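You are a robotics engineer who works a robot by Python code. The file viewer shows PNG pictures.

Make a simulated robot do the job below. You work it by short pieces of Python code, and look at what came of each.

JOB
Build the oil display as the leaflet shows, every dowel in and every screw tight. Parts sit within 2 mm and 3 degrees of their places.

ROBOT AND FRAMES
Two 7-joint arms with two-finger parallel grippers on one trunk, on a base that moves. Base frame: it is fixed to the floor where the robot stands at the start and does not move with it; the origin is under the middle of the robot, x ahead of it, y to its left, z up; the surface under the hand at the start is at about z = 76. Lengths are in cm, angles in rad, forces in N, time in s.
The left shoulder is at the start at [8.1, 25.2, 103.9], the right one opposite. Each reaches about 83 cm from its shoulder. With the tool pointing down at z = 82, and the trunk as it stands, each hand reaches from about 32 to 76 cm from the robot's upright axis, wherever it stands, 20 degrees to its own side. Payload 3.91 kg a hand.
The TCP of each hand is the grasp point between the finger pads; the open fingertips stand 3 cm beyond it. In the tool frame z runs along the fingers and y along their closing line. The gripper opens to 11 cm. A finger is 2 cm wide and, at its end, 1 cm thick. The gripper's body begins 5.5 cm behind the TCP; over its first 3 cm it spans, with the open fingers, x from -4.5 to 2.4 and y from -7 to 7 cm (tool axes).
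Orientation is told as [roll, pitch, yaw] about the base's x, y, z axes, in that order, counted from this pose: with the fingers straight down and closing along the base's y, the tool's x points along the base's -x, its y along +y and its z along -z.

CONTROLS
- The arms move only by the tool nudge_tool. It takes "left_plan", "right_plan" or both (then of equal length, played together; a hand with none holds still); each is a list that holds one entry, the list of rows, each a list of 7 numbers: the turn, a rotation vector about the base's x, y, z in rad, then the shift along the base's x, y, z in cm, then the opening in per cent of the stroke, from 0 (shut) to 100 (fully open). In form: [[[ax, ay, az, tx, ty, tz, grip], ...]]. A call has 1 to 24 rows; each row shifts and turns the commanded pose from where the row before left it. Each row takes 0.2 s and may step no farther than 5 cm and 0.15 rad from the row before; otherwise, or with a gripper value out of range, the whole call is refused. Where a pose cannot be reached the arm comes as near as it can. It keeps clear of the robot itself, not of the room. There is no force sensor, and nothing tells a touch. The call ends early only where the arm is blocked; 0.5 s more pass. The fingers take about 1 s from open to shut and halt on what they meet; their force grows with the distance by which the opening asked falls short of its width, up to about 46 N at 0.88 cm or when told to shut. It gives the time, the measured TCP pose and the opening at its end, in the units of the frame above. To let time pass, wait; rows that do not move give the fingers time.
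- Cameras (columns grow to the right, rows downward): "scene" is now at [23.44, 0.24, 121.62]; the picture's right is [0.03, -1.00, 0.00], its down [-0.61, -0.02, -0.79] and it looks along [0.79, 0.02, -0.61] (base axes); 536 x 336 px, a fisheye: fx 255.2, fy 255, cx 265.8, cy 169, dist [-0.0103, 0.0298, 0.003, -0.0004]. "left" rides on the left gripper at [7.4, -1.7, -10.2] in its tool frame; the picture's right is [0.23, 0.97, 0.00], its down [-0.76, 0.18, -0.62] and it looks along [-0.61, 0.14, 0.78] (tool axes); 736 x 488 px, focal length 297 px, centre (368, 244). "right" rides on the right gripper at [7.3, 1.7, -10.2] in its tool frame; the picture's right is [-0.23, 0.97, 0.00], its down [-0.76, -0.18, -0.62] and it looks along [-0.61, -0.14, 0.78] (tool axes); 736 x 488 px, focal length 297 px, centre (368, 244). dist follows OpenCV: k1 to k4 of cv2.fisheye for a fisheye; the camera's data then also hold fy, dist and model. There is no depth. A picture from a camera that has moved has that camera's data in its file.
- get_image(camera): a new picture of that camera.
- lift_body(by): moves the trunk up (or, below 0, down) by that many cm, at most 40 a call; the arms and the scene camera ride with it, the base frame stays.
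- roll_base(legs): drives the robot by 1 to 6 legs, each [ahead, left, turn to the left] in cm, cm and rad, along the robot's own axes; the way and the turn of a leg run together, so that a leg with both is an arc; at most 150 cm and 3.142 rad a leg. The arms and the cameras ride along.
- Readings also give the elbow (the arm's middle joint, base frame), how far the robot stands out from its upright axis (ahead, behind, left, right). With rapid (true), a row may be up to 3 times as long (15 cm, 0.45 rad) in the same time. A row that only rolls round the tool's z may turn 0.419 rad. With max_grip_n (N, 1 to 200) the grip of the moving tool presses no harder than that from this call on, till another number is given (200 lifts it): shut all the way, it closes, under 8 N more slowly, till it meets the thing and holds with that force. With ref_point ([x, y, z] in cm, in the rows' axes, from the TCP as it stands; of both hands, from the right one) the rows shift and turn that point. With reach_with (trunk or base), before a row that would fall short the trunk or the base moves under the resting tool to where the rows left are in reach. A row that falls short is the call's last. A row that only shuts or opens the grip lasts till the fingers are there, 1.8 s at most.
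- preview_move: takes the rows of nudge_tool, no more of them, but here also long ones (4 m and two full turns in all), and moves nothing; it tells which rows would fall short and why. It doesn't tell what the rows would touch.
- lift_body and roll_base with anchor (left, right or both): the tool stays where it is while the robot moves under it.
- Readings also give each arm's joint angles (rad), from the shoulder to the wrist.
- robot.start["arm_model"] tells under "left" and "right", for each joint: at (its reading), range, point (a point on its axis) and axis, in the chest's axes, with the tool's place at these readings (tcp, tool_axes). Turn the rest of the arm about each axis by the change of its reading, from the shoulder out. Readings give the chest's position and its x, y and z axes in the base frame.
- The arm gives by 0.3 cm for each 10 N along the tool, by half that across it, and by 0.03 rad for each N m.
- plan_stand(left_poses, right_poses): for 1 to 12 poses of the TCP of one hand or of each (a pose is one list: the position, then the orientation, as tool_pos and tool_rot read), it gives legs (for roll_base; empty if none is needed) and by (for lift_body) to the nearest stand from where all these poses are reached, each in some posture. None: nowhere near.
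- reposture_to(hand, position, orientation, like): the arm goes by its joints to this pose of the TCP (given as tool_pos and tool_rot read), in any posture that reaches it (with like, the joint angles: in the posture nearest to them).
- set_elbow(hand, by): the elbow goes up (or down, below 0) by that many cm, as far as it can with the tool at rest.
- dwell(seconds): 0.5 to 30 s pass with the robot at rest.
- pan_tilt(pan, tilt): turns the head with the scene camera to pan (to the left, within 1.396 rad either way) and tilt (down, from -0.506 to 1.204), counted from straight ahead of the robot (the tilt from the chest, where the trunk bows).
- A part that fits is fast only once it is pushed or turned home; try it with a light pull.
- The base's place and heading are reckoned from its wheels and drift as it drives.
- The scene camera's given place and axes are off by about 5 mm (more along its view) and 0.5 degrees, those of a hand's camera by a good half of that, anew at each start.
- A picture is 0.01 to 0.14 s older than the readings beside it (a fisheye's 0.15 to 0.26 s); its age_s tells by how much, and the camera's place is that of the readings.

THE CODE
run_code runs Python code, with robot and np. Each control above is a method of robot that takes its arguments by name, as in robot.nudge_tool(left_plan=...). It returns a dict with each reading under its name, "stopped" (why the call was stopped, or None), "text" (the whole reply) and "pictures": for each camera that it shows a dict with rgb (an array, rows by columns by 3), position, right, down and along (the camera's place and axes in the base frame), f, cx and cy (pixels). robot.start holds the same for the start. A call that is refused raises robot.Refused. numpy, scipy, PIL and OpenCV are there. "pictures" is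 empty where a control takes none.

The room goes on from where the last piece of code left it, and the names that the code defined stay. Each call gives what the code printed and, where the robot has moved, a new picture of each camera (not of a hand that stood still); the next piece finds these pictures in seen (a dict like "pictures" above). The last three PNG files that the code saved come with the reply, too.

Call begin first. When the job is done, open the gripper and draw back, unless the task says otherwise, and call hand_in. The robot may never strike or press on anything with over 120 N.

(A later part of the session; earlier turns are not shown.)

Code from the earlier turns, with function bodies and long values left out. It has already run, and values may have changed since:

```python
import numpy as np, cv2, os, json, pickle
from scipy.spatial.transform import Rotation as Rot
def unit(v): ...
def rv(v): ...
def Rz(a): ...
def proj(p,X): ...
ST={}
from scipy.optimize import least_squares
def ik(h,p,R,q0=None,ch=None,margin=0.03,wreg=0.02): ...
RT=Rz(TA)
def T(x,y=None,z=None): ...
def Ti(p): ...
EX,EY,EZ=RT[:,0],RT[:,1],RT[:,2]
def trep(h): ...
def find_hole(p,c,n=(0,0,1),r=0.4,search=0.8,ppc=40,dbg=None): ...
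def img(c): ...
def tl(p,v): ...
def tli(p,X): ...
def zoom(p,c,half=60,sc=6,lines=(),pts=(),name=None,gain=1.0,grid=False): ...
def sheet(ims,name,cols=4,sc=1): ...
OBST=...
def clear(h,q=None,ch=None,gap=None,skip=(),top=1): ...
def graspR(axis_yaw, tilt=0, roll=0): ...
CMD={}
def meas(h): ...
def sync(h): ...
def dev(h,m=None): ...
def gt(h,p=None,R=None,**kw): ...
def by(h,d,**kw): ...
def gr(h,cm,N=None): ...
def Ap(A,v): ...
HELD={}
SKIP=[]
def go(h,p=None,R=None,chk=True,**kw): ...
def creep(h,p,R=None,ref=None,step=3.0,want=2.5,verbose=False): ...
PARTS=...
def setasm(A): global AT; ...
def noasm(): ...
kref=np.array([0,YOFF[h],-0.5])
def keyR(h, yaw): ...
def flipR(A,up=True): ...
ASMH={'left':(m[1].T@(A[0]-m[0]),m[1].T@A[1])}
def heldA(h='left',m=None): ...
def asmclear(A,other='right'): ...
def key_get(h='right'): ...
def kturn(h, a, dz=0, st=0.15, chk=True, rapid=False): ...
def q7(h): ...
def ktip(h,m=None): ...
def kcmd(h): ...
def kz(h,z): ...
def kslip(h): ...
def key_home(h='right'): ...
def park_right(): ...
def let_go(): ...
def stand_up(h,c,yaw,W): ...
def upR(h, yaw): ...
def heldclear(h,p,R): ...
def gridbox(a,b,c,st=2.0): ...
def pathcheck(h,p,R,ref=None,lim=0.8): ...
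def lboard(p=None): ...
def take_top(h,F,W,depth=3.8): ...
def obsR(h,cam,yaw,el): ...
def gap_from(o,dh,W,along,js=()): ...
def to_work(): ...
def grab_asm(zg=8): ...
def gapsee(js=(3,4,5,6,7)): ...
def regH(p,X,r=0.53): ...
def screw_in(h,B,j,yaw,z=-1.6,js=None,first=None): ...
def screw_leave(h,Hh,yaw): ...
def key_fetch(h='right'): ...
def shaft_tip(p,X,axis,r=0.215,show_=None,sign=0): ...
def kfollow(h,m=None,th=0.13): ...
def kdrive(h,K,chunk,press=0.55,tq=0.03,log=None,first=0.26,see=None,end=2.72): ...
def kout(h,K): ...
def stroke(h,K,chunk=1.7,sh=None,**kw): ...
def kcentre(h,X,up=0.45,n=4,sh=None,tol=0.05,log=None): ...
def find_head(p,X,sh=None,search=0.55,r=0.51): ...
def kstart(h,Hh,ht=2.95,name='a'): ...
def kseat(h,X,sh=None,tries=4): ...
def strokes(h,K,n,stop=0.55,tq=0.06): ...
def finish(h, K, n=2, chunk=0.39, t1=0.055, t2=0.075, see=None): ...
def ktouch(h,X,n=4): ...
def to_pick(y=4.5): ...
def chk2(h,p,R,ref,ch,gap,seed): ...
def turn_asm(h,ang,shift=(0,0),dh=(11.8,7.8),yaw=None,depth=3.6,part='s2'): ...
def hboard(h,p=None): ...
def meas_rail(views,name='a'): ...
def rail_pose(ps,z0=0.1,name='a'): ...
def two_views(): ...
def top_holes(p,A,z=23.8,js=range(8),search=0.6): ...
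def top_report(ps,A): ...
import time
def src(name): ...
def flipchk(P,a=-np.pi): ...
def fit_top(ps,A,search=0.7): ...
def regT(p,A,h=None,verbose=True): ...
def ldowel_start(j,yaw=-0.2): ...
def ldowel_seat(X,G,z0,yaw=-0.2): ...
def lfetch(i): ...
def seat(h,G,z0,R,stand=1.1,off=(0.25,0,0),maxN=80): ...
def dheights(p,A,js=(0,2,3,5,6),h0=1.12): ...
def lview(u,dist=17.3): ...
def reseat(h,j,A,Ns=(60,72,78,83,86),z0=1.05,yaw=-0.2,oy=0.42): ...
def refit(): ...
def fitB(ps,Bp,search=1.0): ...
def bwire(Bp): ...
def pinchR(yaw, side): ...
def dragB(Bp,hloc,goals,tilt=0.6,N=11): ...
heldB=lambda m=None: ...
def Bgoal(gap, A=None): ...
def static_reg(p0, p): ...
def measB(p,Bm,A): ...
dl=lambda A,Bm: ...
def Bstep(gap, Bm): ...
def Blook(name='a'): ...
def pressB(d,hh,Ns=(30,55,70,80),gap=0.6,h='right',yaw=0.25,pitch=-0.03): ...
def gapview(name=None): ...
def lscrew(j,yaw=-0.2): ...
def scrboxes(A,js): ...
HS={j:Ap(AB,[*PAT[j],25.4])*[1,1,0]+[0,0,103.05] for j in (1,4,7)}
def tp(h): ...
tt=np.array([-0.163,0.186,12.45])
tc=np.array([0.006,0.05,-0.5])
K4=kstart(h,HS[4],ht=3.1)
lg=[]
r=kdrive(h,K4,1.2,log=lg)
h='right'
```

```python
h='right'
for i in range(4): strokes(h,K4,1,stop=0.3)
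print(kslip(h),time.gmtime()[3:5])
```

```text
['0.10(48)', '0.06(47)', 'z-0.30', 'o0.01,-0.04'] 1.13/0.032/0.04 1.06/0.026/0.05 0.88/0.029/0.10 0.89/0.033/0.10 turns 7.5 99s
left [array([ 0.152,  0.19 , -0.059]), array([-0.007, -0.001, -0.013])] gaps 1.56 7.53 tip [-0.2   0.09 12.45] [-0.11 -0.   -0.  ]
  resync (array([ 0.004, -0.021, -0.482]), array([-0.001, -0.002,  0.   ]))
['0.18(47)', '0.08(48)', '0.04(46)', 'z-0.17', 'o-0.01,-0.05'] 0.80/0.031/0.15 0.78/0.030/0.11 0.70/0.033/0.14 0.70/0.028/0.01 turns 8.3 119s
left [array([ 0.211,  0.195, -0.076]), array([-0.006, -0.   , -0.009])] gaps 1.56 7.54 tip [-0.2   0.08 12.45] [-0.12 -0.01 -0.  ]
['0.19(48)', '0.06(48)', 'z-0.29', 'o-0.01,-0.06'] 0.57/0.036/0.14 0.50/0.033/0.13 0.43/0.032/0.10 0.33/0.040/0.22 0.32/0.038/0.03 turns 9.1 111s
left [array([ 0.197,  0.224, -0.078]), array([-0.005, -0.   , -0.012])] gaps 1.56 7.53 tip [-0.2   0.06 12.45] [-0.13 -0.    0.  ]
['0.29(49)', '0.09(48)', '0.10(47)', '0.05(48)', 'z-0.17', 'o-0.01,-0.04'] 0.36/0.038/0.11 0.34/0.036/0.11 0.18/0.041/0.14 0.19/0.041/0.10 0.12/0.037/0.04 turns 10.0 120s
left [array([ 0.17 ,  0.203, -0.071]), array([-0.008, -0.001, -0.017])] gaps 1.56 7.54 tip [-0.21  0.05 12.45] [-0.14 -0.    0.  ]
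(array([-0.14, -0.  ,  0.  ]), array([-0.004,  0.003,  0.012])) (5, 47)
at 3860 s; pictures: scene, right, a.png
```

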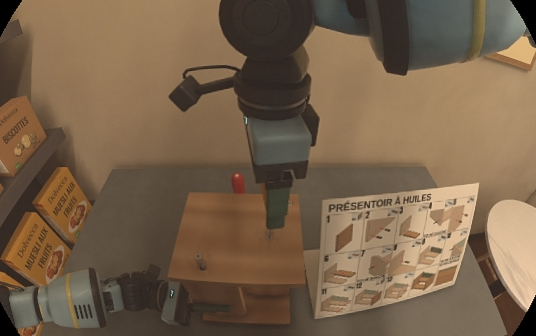

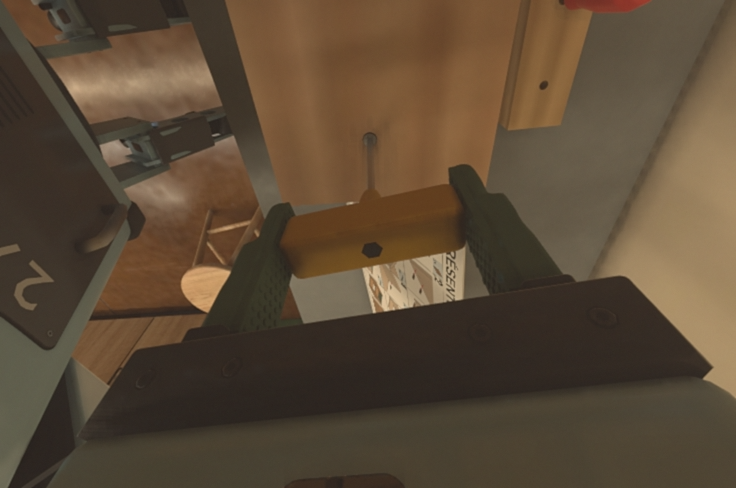

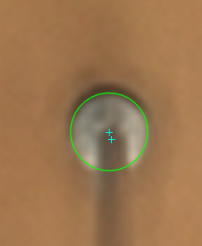

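```python
h='right'; r=finish(h,K4,2); print(r,kslip(h),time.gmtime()[3:5])
```

```text
['0.16(50)', '0.04(50)', 'z-0.26', 'o-0.02,0.00'] 0.06/0.041/0.08 0.06/0.044/0.09 0.16/0.040/0.07 0.05/0.046/0.08 -0.03/0.043/0.13 -0.00/0.041/0.05 -0.02/0.043/0.07 -0.10/0.052/0.09 -0.05/0.076/0.15 | turns 10.5 left [-0.002 -0.001 -0.031]
True (array([-0.17, -0.02, -0.  ]), array([-0.002,  0.008,  0.022])) (5, 49)
at 3879 s; pictures: scene, right, left
```

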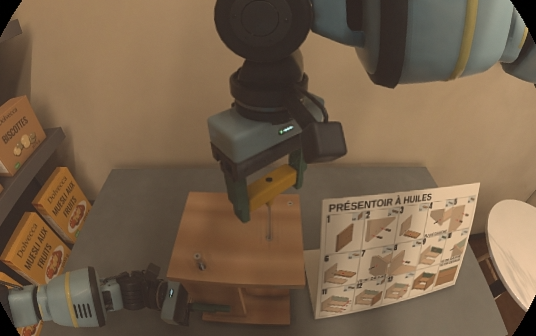

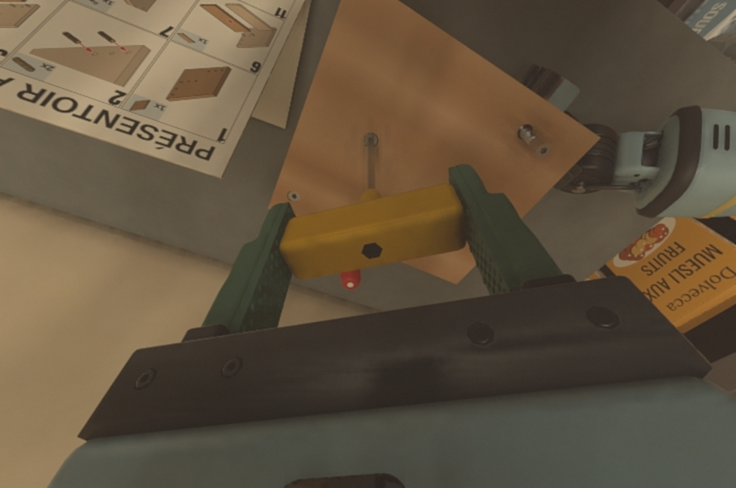

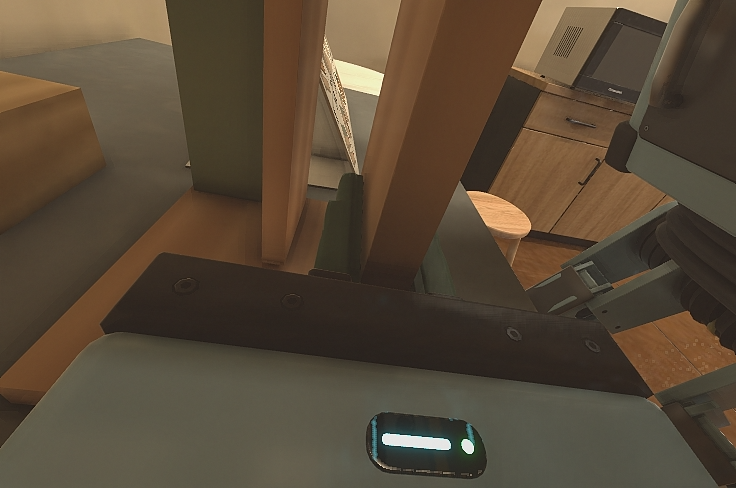

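```python
h='right'; lg=[]; kdrive(h,K4,0.131,press=0.85,tq=0.0,log=lg,first=0.131,end=2.92); print(lg,kslip(h),dev('left',meas('left')))
kout(h,K4); by(h,[0,0,4]); OBST.pop('scr4'); p=img(h)
a1=zoom(p,K4['head'],(25,25),11,gain=1.6); tip=HELD[h]['tip']; a2=zoom(p,tl(p,tip),(25,25),11,pts=[tl(p,tip)],gain=1.8); sheet([a1,a2],'c')
```

```text
['-0.06/0.091/0.09'] (array([-0.17, -0.02, -0.  ]), array([-0.004,  0.012,  0.029])) (array([ 0.273,  0.225, -0.021]), array([ 0.002, -0.001, -0.031]))
at 3883 s; pictures: scene, right, left, c.png
```

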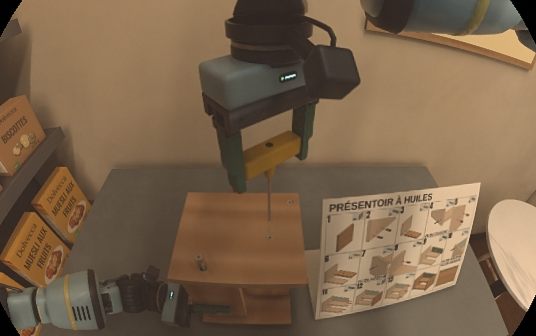

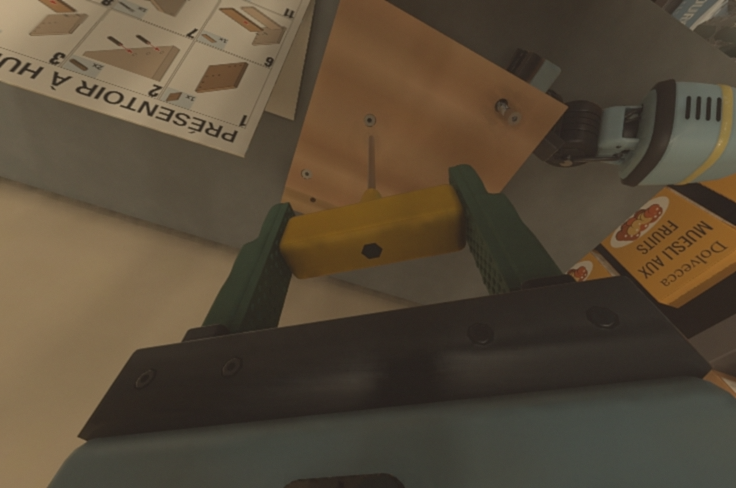

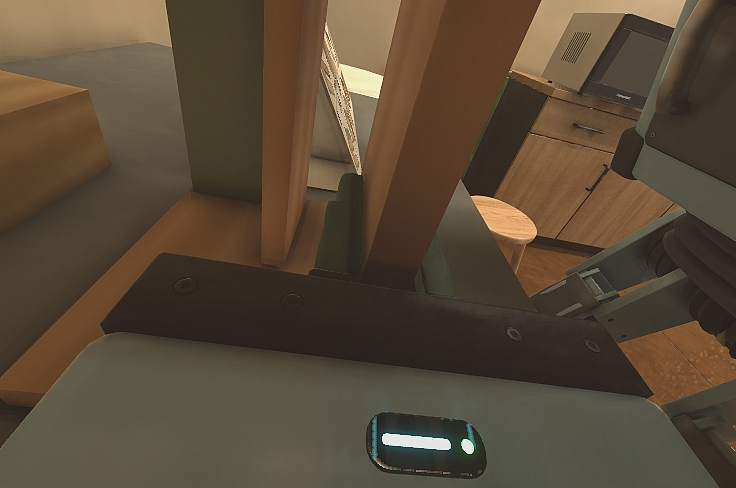

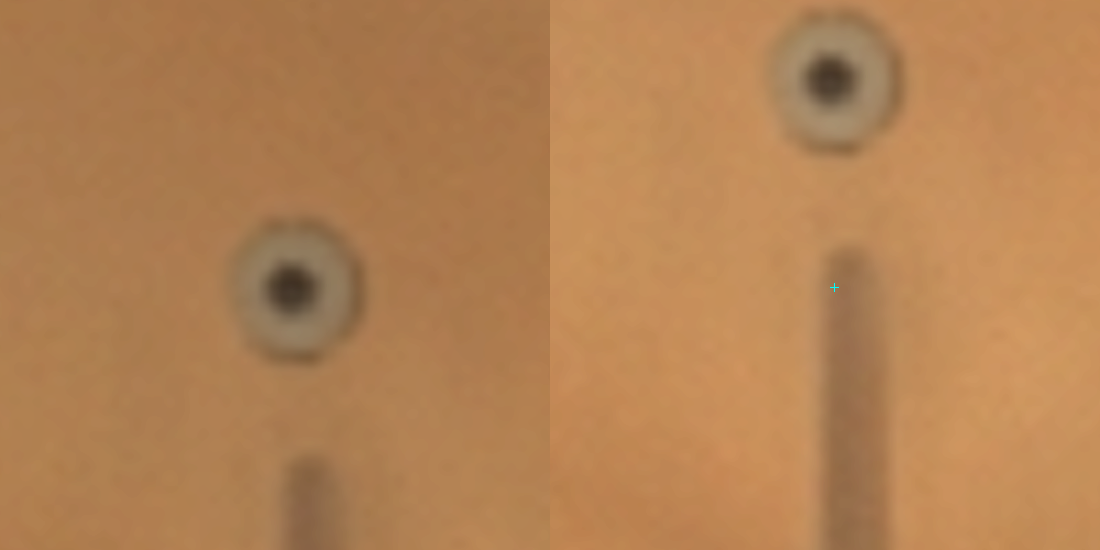

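```python
h='right'; tt=HELD[h]['tip']+[0.06,0.13,-0.15]; tc=HELD[h]['top']+[-0.05,-0.02,-0.15]; HELD[h].update(tip=tt,top=tc,ut=unit(tt-tc))
key_home()
creep(h,T(47.3,0.3,96.5),graspR(1.57)); key_get(h)
gt(h,[44,0.5,108],graspR(1.57)); p=img(h); tipp=np.array([0.0,0.1,12.45])
zoom(p,tl(p,tipp),(20,25),14,pts=[tl(p,tipp)],gain=2.0,name='b'); k=find_hole(p,tl(p,kref),p['tR'][:,2],r=0.38,search=0.6); tc=tli(p,k['X']); print(tc.round(3))
```

```text
hole [47.195  0.075 83.05 ] 0.53 0.42
  cmd -1.00 at -1.06  -1 N [-0.01  0.11];  cmd -3.00 at -3.00  0 N [ 0.1  -0.08];  cmd -5.00 at -5.02  0 N [ 0.03 -0.04];  cmd -6.00 at -5.99  0 N [-0.01 -0.07];  cmd -6.40 at -6.25  4 N [-0.11 -0.19];
creep [47.3  0.3 96.5] [(3.8, 'key', 'finger'), (5.2, 'B', 'body')] q [ 1.95 -0.01 -1.77  0.81  1.72 -1.44 -0.78]
hole [47.21  0.08 83.05] 0.55 0.28 top [47.39  0.46 89.66] 0.39 0.68 axis [0.009 0.019 1.   ] fit [-0.026 -0.114  0.023  0.052 -0.    -0.     0.069] [319]
gap 7.54 (array([ 0.033, -0.04 , -0.006]), array([-0.001,  0.   ,  0.001]))
[-0.016  0.038 -0.5  ]
at 3910 s; pictures: scene, right, a.png, b.png
```

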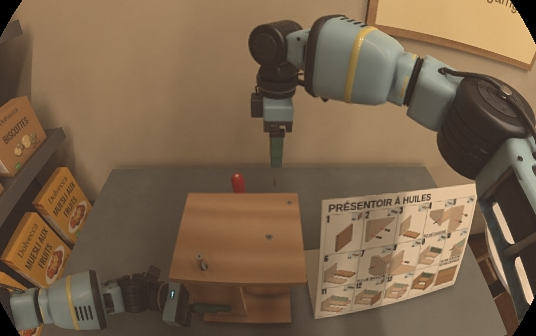

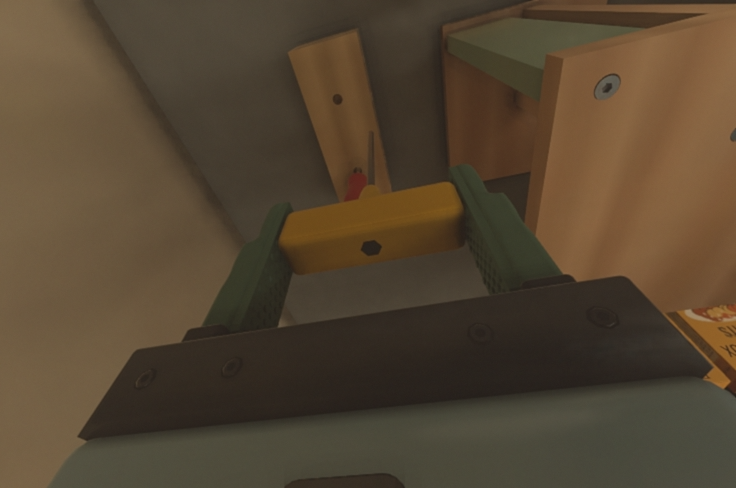

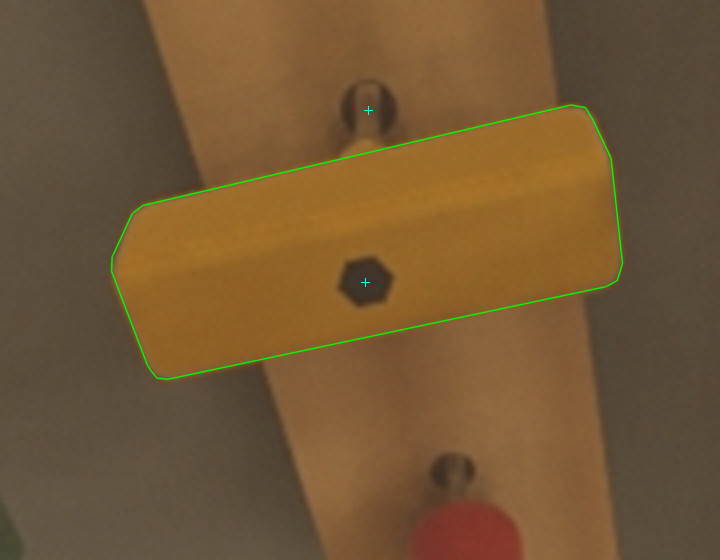

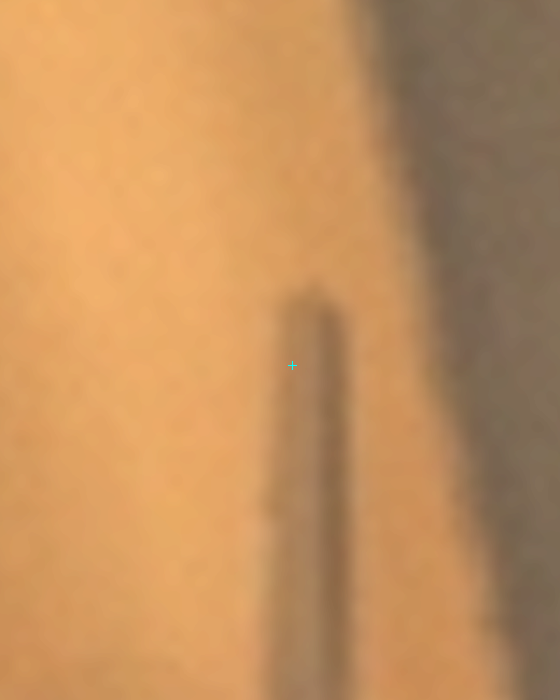

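```python
h='right'; uv=proj(p,tl(p,tipp))+np.array([21,-43])/14; f_=least_squares(lambda x:proj(p,tl(p,[x[0],x[1],12.45]))-uv,[0,0]); tt=np.r_[f_.x,12.45]; print(tt); HELD[h].update(tip=tt,top=tc,ut=unit(tt-tc))
gt(h,[42,0.5,110.5],keyR(h,1.57),ref=tt); gt(h,[25,5,110.5],ref=tt); trep(h)
d1=HS[1]+[0,0,7.2]-kcmd(h)
rows=[[0,0,0,*map(float,d1),0],[0,0,2.0,0,0,0,0],[0,0,0,0,0,-4,0],[0,0,-2.6,0,0,0,0],[0,0,-2.6,0,0,0,0],[0,0,0,0,0,-3.3,0],[0,0,2.6,0,0,0,0],[0,0,2.6,0,0,0,0]]
r=robot.preview_move(right_plan=[rows]); print(r['text'])
```

```text
[ 0.193  0.258 12.45 ]
right T [ 24.872   5.062 123.01 ] [-0.018 -0.018  1.57 ] gap 7.54 q [2.464, 0.164, -1.48, 1.595, 2.084, -1.702, -0.098] elb [ 18.921 -25.132 135.84 ] t 3913.2
every row is in reach
at 3913 s; pictures: scene, right
```

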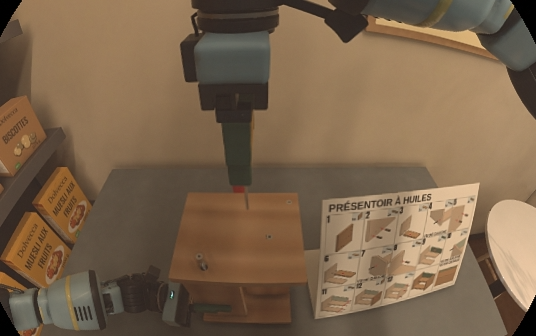

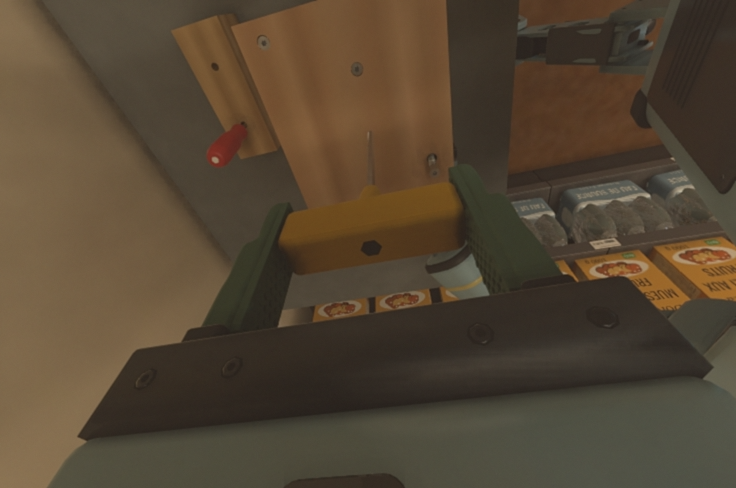

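```python
h='right'; K1=kstart(h,HS[1],ht=3.1); lg=[]; r=kdrive(h,K1,1.2,log=lg); print(r,lg); trep(h); print(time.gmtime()[3:5])
```

```text
['0.40(55)', '0.09(54)', '0.02(55)', '0.05(56)', '0.07(55)', '0.10(54)'] [0.03, -0.13, -0.27, -0.27, -0.31, -0.27, -0.25, -0.32, -0.29] bottom -0.29 socket-tip [ 0.   -0.04  0.  ] 56
False ['3.03/0.009/0.05', '2.96/0.006/0.15', '2.97/0.015/0.13', '2.96/0.008/0.13', '2.90/0.014/0.05', '2.90/0.013/0.04']
right T [ 20.016  11.841 118.12 ] [-0.01  -0.02  -1.232] gap 7.54 q [2.7, -0.049, -1.773, 1.613, 2.342, -1.386, 2.707] elb [ 15.17  -18.044 141.34 ] t 3939.7
(5, 57)
at 3940 s; pictures: scene, right, a.png
```

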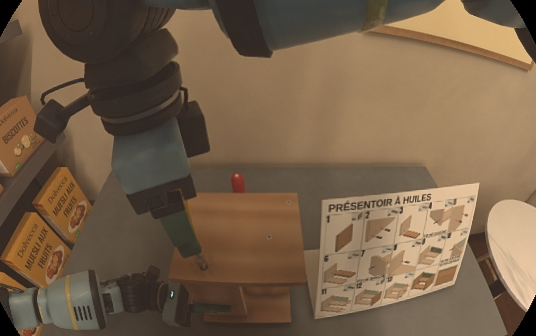

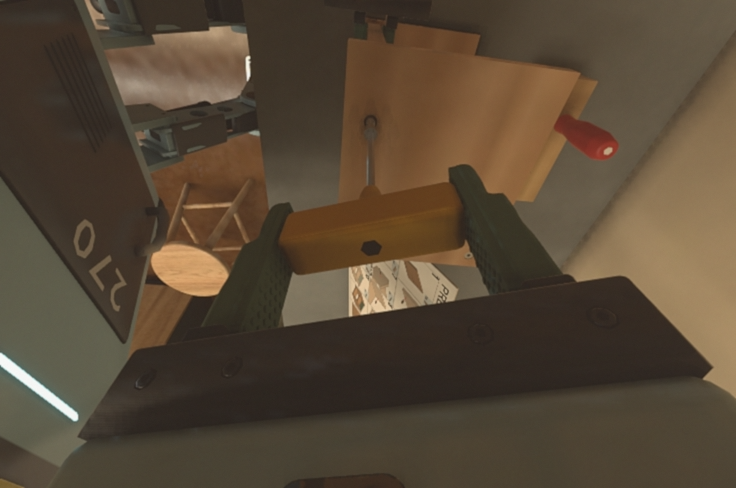

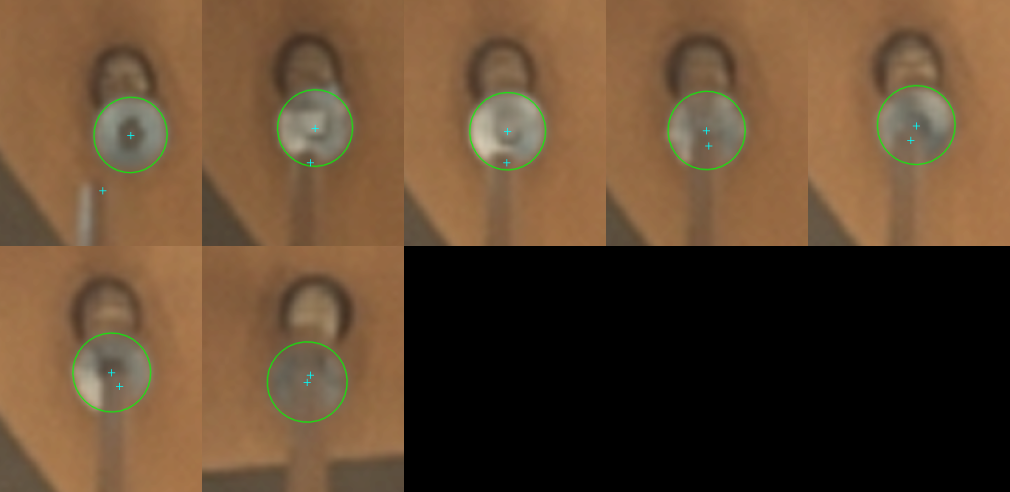

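```python
h='right'; HELD[h]['tip']=HELD[h]['tip']+[0,-0.06,0]; strokes(h,K1,4,stop=0.3); print(kslip(h),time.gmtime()[3:5])
```

```text
['0.20(55)', '0.15(57)', '0.01(55)', 'z-0.32', 'o-0.02,0.02'] 2.94/0.014/0.03 2.76/0.013/0.15 2.66/0.014/0.11 2.62/0.017/0.13 turns 1.6 87s
['0.19(57)', '0.07(55)', '0.06(54)', 'z-0.27', 'o-0.01,0.01'] 2.61/0.019/0.10 2.53/0.014/0.10 2.39/0.015/0.04 2.30/0.015/0.21 turns 2.4 88s
['0.15(54)', '0.07(52)', '0.02(52)', 'z-0.34', 'o-0.02,0.03'] 2.35/0.016/0.10 2.30/0.022/0.12 2.17/0.017/0.06 2.13/0.016/0.15 turns 3.2 89s
['0.19(53)', '0.09(52)', '0.04(52)', 'z-0.21', 'o0.01,-0.00'] 2.14/0.019/0.16 2.09/0.021/0.16 1.95/0.020/0.18 1.87/0.016/0.18 turns 4.1 97s
left [array([ 0.077,  0.251, -0.11 ]), array([-0.008,  0.   , -0.008])] gaps 1.56 7.54 tip [ 0.18  0.22 12.45] [-0.  0.  0.]
(array([-0., -0.,  0.]), array([-0.007,  0.02 ,  0.005])) (6, 3)
at 4016 s; pictures: scene, right, a.png
```

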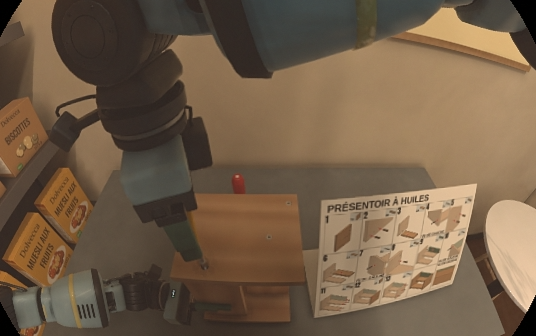

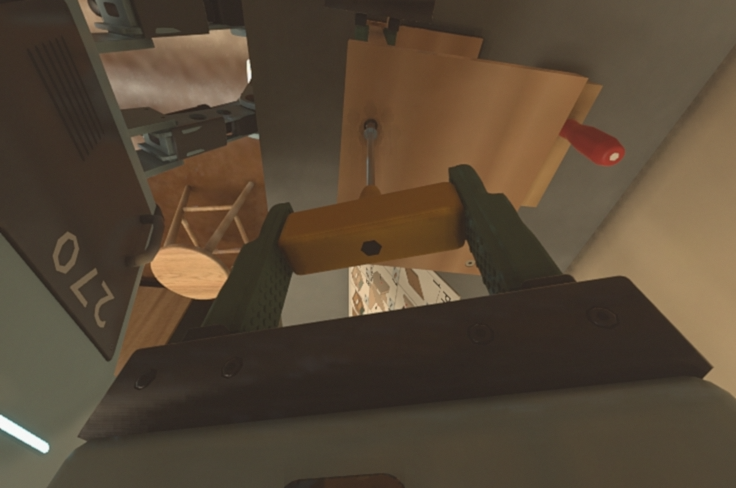

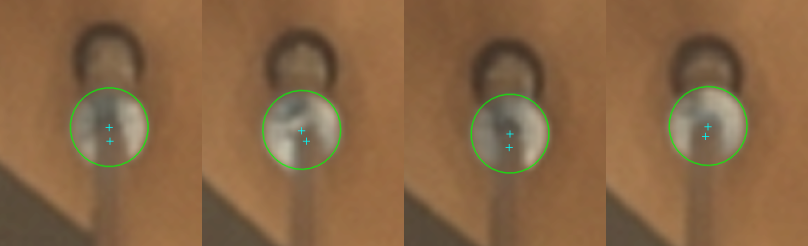

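```python
h='right'; strokes(h,K1,4,stop=0.3); print(kslip(h),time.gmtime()[3:5])
```

```text
['0.15(52)', '0.05(51)', 'z-0.24', 'o0.00,0.02'] 1.93/0.024/0.05 1.72/0.022/0.05 1.74/0.019/0.18 1.53/0.022/0.05 turns 4.9 86s
['0.23(50)', '0.14(49)', '0.04(49)', 'z-0.19', 'o-0.00,-0.00'] 1.56/0.024/0.19 1.52/0.021/0.12 1.48/0.026/0.21 1.42/0.025/0.10 turns 5.8 104s
['0.15(46)', '0.12(49)', '0.03(46)', 'z-0.26', 'o0.01,-0.02'] 1.38/0.029/0.16 1.30/0.026/0.07 1.22/0.027/0.16 1.19/0.030/0.08 turns 6.6 103s
['0.29(48)', '0.11(46)', '0.04(48)', 'z-0.33', 'o0.00,-0.01'] 1.10/0.033/0.08 1.08/0.026/0.07 0.92/0.033/0.11 0.87/0.035/0.19 turns 7.5 91s
left [array([ 0.176,  0.131, -0.107]), array([-0.005, -0.   , -0.017])] gaps 1.56 7.54 tip [ 0.19  0.21 12.45] [ 0. -0. -0.]
(array([ 0.,  0., -0.]), array([-0.007,  0.016,  0.004])) (6, 10)
at 4091 s; pictures: scene, right, a.png
```

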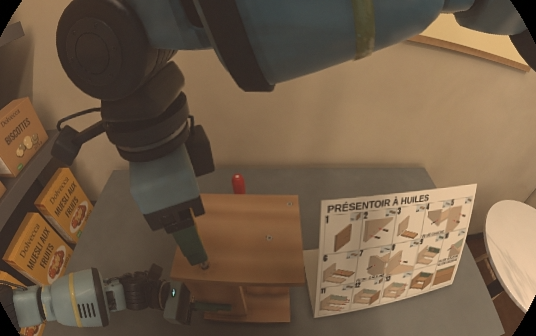

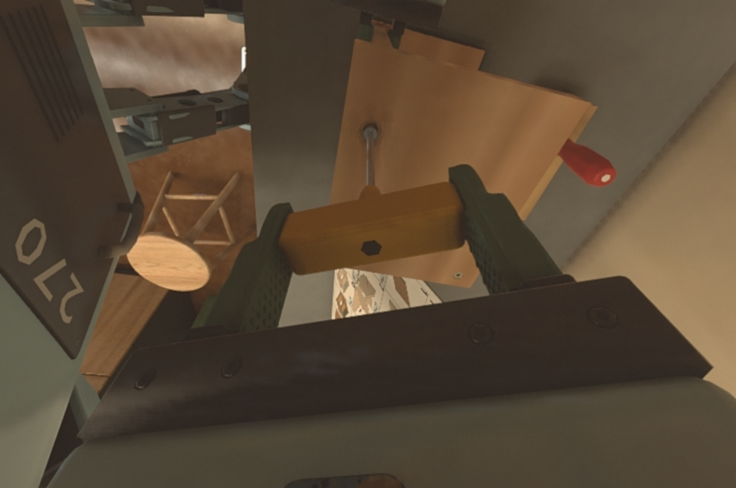

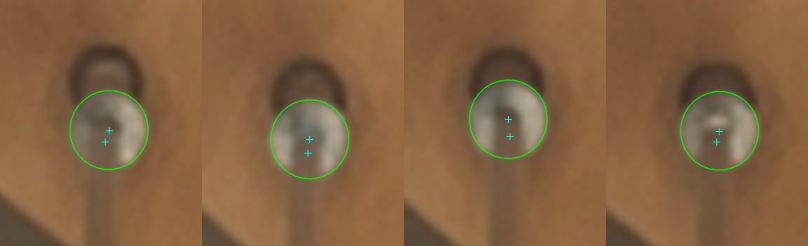

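```python
h='right'; strokes(h,K1,3,stop=0.3); r=finish(h,K1,1); print(r,kslip(h),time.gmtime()[3:5])
```

```text
['0.26(47)', '0.03(46)', 'z-0.25', 'o0.02,-0.00'] 0.84/0.030/0.18 0.77/0.032/0.05 0.73/0.029/0.13 0.66/0.034/0.07 turns 8.3 96s
['0.14(47)', '0.07(47)', '0.09(46)', '0.08(45)', 'z-0.27', 'o0.02,-0.00'] 0.68/0.038/0.14 0.48/0.033/0.03 0.53/0.034/0.14 0.35/0.034/0.13 turns 9.2 118s
['0.21(48)', '0.01(47)', 'z-0.26', 'o0.01,-0.03'] 0.36/0.037/0.06 0.30/0.037/0.08 0.21/0.038/0.09 0.17/0.032/0.15 0.15/0.039/0.02 turns 10.0 115s
left [array([ 0.172,  0.137, -0.086]), array([-0.009, -0.   , -0.026])] gaps 1.56 7.54 tip [ 0.2   0.2  12.45] [ 0.  0. -0.]
  resync (array([ 0.072,  0.202, -0.216]), array([-0.003, -0.002, -0.003]))
['0.15(51)', '0.06(52)', 'z-0.29', 'o0.06,-0.00'] 0.10/0.042/0.06 0.06/0.042/0.13 0.03/0.047/0.13 0.04/0.042/0.11 0.04/0.037/0.07 0.08/0.042/0.07 0.06/0.055/0.19 | 0.03/0.066/0.14 -0.08/0.079/0.11 turns 10.5 left [-0.008  0.    -0.045]
True (array([ 0.01,  0.  , -0.  ]), array([-0.006,  0.024,  0.014])) (6, 18)
at 4168 s; pictures: scene, right, left, a.png
```

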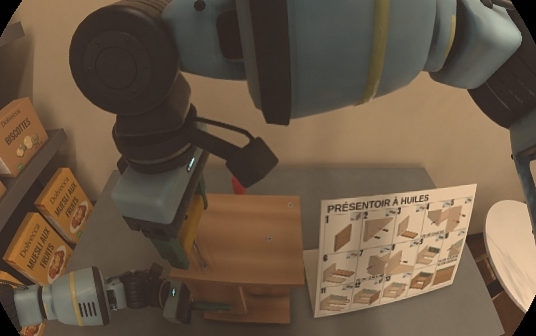

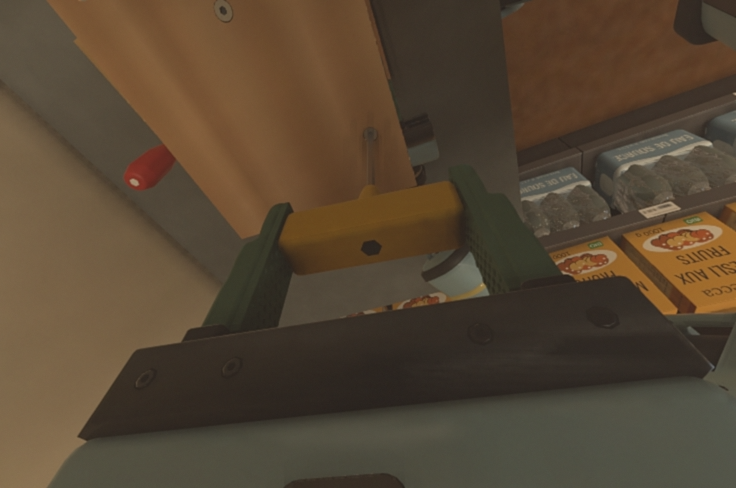

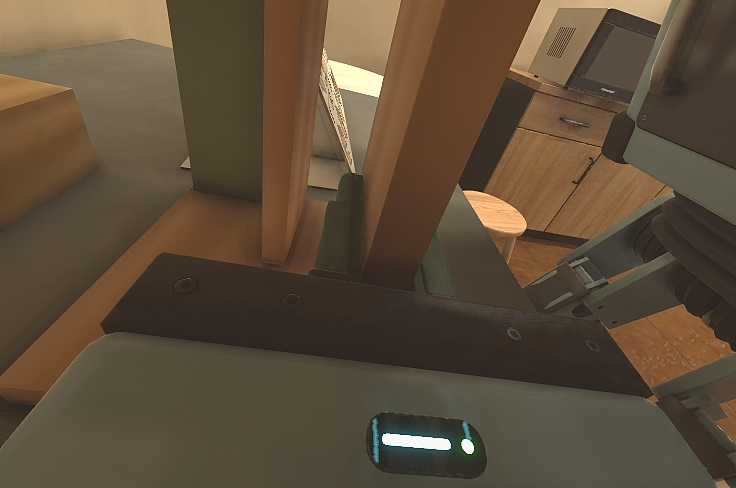

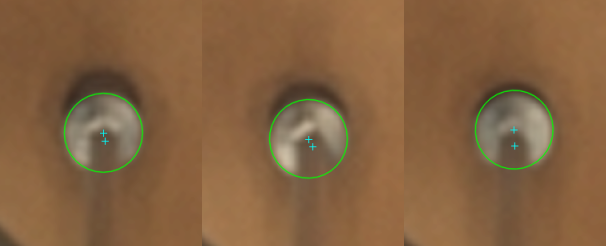

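```python
h='right'; kout(h,K1); by(h,[0,0,3]); OBST.pop('scr1'); p=img(h); zoom(p,K1['head'],(25,25),11,gain=1.6,name='c')
def recheck(K,lim=0.068):
    tip=HELD[h]['tip']; X=K['head']*[1,1,0]+[0,0,103.03]; go(h,X+[0,0,3],ref=tip); kturn(h,-2.2-q7(h),st=0.3); sync(h); go(h,X+[0,0,2.0],rv(np.cross(CMD[h][1]@HELD[h]['ut'],-EZ))@CMD[h][1],ref=tip)
    SKIP[:]=list(PARTS); sh=[]; lg=[]; Y=kcentre(h,X,up=1.0,sh=sh,log=lg,n=2); Y=kcentre(h,Y,up=0.45,sh=sh,log=lg); e0=dev(h,meas(h))[1][2]; kz(h,X[2]-0.15); kz(h,X[2]-0.6); out=[]; a=0.07
    for i in range(26):
        m=meas(h); z=ktip(h,m)[2]-X[2]; e=dev(h,m)[1][2]-e0; out.append('%.2f/%.3f'%(z,e))
        if e>lim or z<-0.55: break
        if z<-0.13 and kcmd(h)[2]>X[2]-0.8: kz(h,X[2]-0.9)
        a=0.07 if e<0.015 else min(0.05,max(0.02,lim+0.008-e)); kturn(h,a)
    print(lg,' '.join(out)); sheet(sh,'a',cols=6,sc=0.8); K2=dict(head=np.r_[Y[:2],X[2]]); kout(h,K2); by(h,[0,0,2.5]); SKIP[:]=[]
recheck(K7); print(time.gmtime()[3:5])
```

```text
['0.23(56)', '0.08(56)', '0.06(57)', '0.05(56)'] -0.20/-0.001 -0.22/0.036 -0.28/0.060 -0.19/0.072
(6, 20)
at 4186 s; pictures: scene, right, left, c.png, a.png
```

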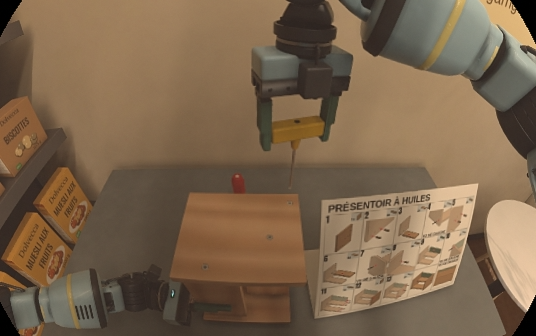

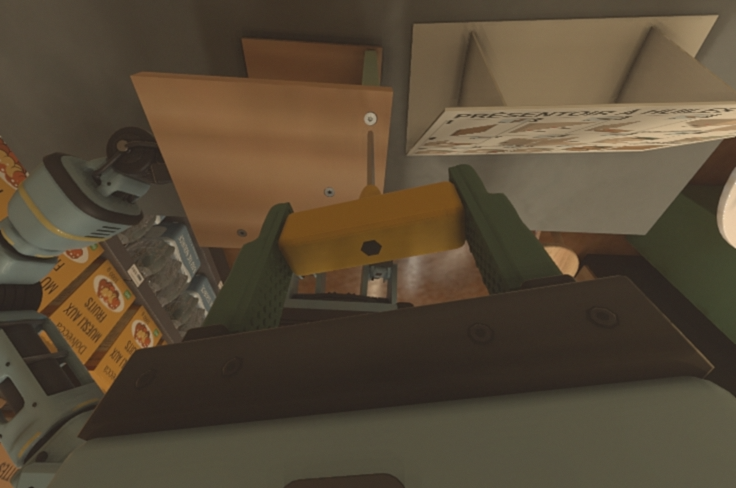

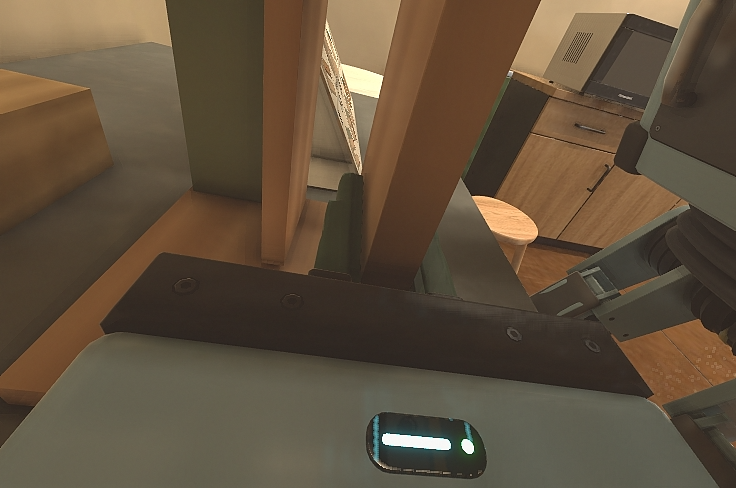

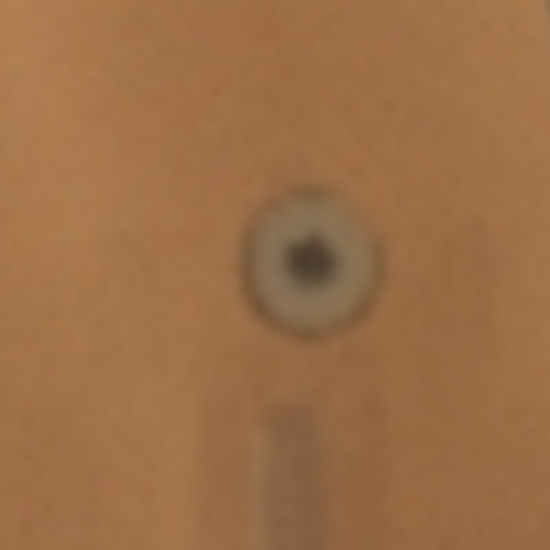

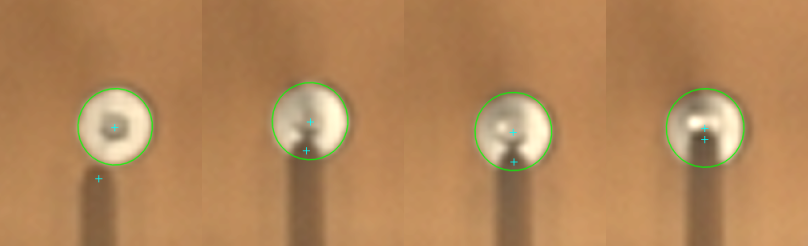

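```python
h='right'; recheck(K4); key_home(); p=img(h); zoom(p,T(47.2,2,86),(110,90),4,gain=1.5,name='b'); trep(h)
```

```text
['0.07(54)', '0.05(54)', '0.07(54)', '0.08(51)', '0.02(52)'] -0.19/0.010 -0.17/0.063 -0.18/0.072
hole [47.08   0.141 83.05 ] 0.53 0.45
  cmd -1.00 at -1.07  -2 N [ 0.17 -0.01];  cmd -3.00 at -3.11  -3 N [0.12 0.11];  cmd -5.00 at -4.95  1 N [0.04 0.05];  cmd -6.00 at -6.17  -5 N [0.1  0.09];  cmd -6.40 at -6.37  1 N [0.05 0.  ];
right T [ 47.225   0.15  101.17 ] [-0.018 -0.012  1.57 ] gap 9.82 q [2.128, -0.003, -1.972, 0.883, 1.977, -1.374, -0.782] elb [ 23.695 -19.701 124.21 ] t 4212.6
at 4213 s; pictures: scene, right, a.png, b.png
```

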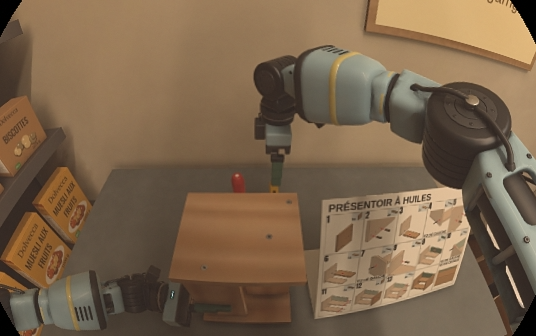

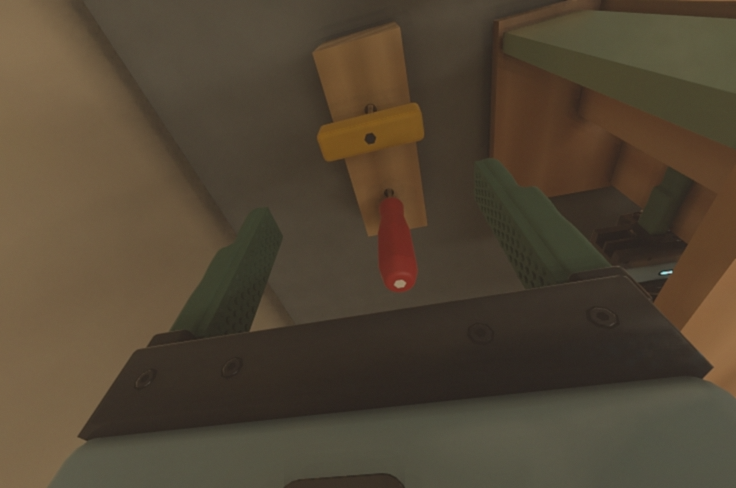

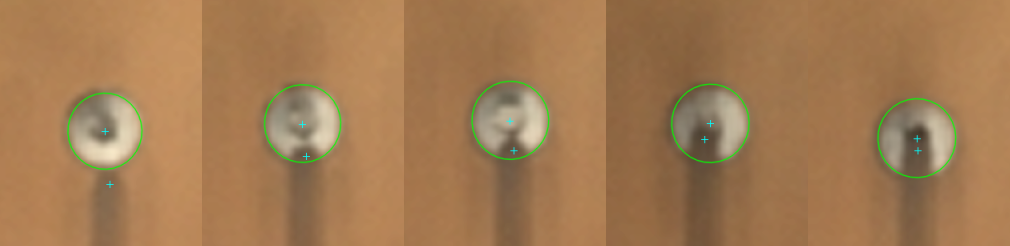

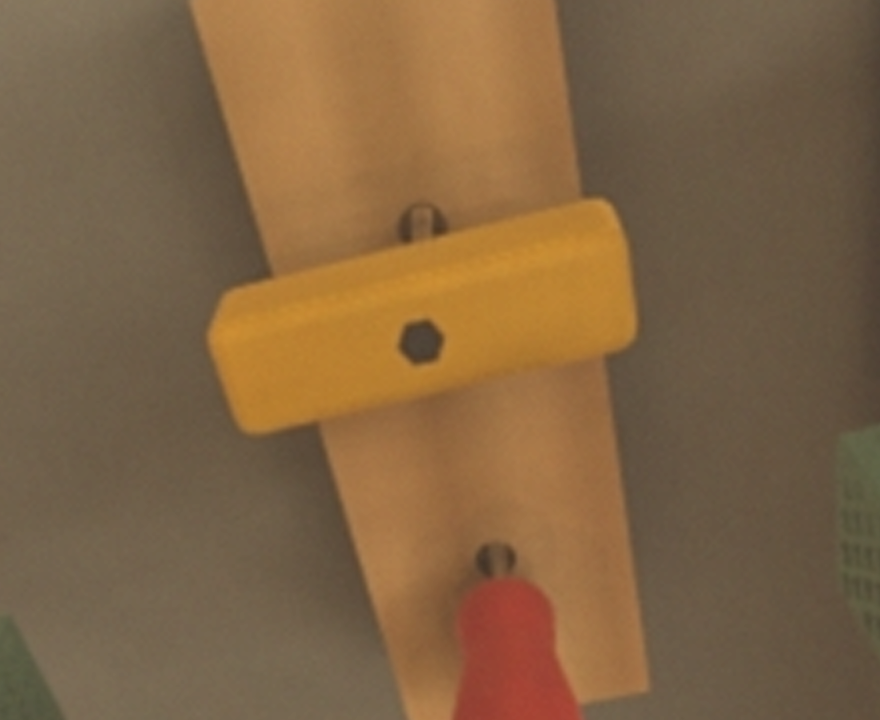

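```python
park_right(); h='left'; m=meas(h); print(dev(h,m)); A=heldA(); print(Ti(A[0]),(RT.T@A[1]).round(3))
t,Rl=ASMH[h]; cen=np.array([10,8.5,0])
def apose(cx,cy,yw):
    R=RT@Rz(yw); return (T(cx,cy,77.6)-R@cen,R)
def hand_for(Aq):
    Rh=flipR(Aq); return Ap(Aq,[4.9,2.2,8.6]),Rh
way=[(26.3,7.2,-1.571),(26.3,13,-1.5),(26.5,20,-1.15),(27,27,-0.7),(27,33,-0.3),(27,36.5,0)]
q=np.array(ST['left_joint angles']); noasm()
for w in way:
    Aq=apose(*w); P,R=hand_for(Aq); q,e=ik(h,P,R,q); print(w,Ti(P).round(1),q.round(2),round(e,2),clear(h,q),[c for c in asmclear(Aq) if c[1]!='table'][:2])
rows=[]; Pp,Rp=CMD[h]
for w in way[1:]:
    P,R=hand_for(apose(*w)); rows.append([*map(float,Rot.from_matrix(R@Rp.T).as_rotvec()),*map(float,P-Pp),0]); Pp,Rp=P,R
print(robot.preview_move(left_plan=[rows])['text'])
```

```text
(array([ 0.124,  0.145, -0.104]), array([-0.015,  0.   ,  0.   ]))
[17.695 17.163 77.51 ] [[-0.001  1.     0.001]
 [-1.    -0.001  0.013]
 [ 0.013 -0.001  1.   ]]
(26.3, 7.2, -1.571) [20.  12.3 86.2] [ 0.93  0.94 -1.39  1.83 -0.14  0.68 -2.31] 0.0 (4.4, 'table', 'wrist') [(4.7, 'leaflet'), (8.6, 'block')]
(26.3, 13, -1.5) [19.7 17.6 86.2] [ 0.85  1.06 -1.33  1.84 -0.06  0.74 -2.4 ] 0.0 (4.5, 'table', 'wrist') [(8.0, 'block'), (8.7, 'key')]
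(26.5, 20, -1.15) [18.7 22.1 86.2] [ 0.47  1.19 -1.07  1.99  0.34  0.6  -2.85] 0.0 (5.1, 'table', 'body') [(5.1, 'block'), (9.8, 'red')]
(27, 27, -0.7) [19.  25.5 86.2] [-0.26  0.85 -0.28  2.11  0.3   0.36 -2.97] 0.0 (5.1, 'table', 'body') [(11.0, 'block'), (16.0, 'red')]
(27, 33, -0.3) [20.3 28.5 86.2] [-0.38  0.38 -0.04  2.17  0.09  0.18 -2.97] 0.0 (5.1, 'table', 'body') [(12.4, 'block'), (17.8, 'red')]
(27, 36.5, 0) [21.9 30.2 86.2] [-0.33  0.02  0.05  2.17 -0.12  0.09 -2.97] 0.0 (5.1, 'table', 'body') [(15.5, 'block'), (20.9, 'red')]
every row is in reach
at 4217 s; pictures: scene, right
```

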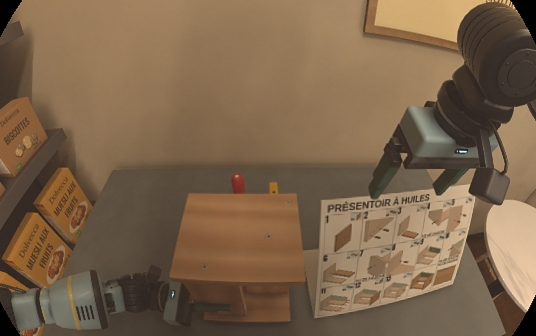

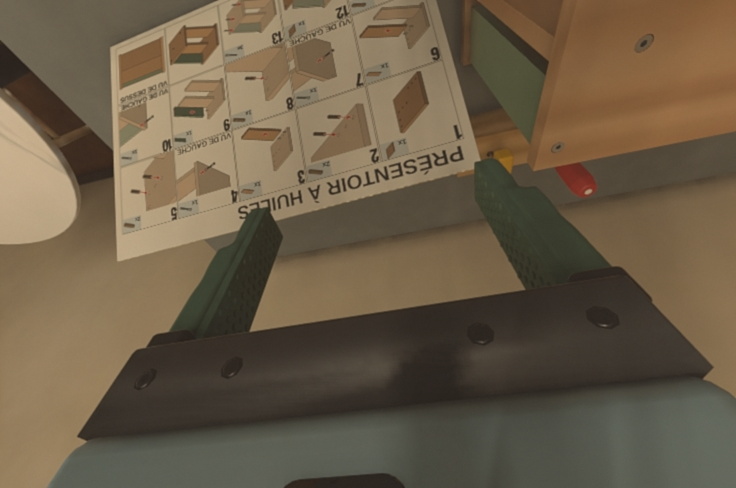

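```python
h='left'; SKIP[:]=[]; noasm()
def slide_to(w):
    Aq=apose(*w); P,R=hand_for(Aq); P[2]=CMD[h][0][2]; go(h,P,R,step=1.0,free=False); m=meas(h); print(w,[np.round(x,3) for x in dev(h,m)],np.round(ST['left_joint angles'],2),Ti(ST['left_elbow']).round(0),ST['left_finger_gap'])
for w in way[1:4]: slide_to(w)
```

```text
(26.3, 13, -1.5) [array([ 0.097,  0.026, -0.078]), array([-0.007, -0.001, -0.007])] [ 0.83  1.06 -1.31  1.83 -0.08  0.77 -2.38] [  1.  56. 103.] 1.56
(26.5, 20, -1.15) [array([ 0.09 ,  0.093, -0.065]), array([-0.004, -0.004, -0.001])] [ 0.46  1.19 -1.06  1.98  0.34  0.61 -2.84] [ -5.  59. 105.] 1.56
(27, 27, -0.7) [array([ 0.135,  0.138, -0.072]), array([-0.001, -0.004, -0.009])] [-0.24  0.88 -0.3   2.1   0.37  0.38 -3.03] [-18.  54. 100.] 1.56
at 4222 s; pictures: scene, left
```

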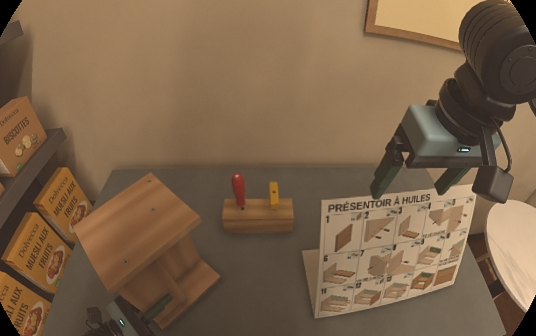

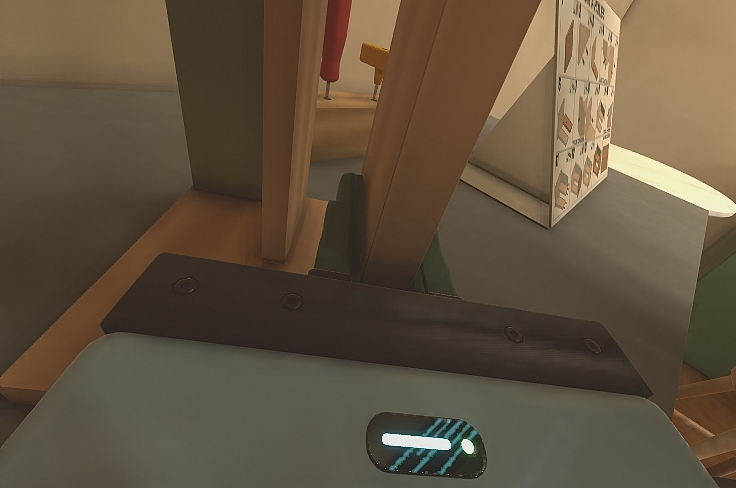

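```python
for w in way[4:]: slide_to(w)
A=heldA(); Rl_=RT.T@A[1]; A=(A[0]*[1,1,0]+[0,0,77.6],RT@Rz(np.arctan2(Rl_[1,0],Rl_[0,0]))); print(Ti(A[0]),np.arctan2(Rl_[1,0],Rl_[0,0]))
gr(h,2.0); gr(h,3.6); setasm(A); SKIP[:]=list(PARTS); sync(h)
rows=[[0,0,0,*map(float,RT@np.array([-10.5,0,0.5])),30]]; print(robot.preview_move(left_plan=[rows])['text']); trep(h)
```

```text
(27, 33, -0.3) [array([ 0.115,  0.077, -0.091]), array([ 0.   , -0.005, -0.003])] [-0.37  0.4  -0.04  2.16  0.15  0.19 -3.03] [-26.  42.  94.] 1.56
(27, 36.5, 0) [array([ 0.126,  0.058, -0.126]), array([ 0.001, -0.008, -0.008])] [-0.33  0.03  0.05  2.17 -0.06  0.1  -3.03] [-27.  30.  92.] 1.56
[17.262 27.994 77.6  ] -0.004023183423874033
every row is in reach
left T [22.153 30.376 86.12 ] [-1.891  1.57   1.253] gap 3.57 q [-0.33, 0.024, 0.056, 2.171, -0.061, 0.087, -3.03] elb [-27.48   30.106  91.76 ] t 4224.9
at 4225 s; pictures: scene, left
```

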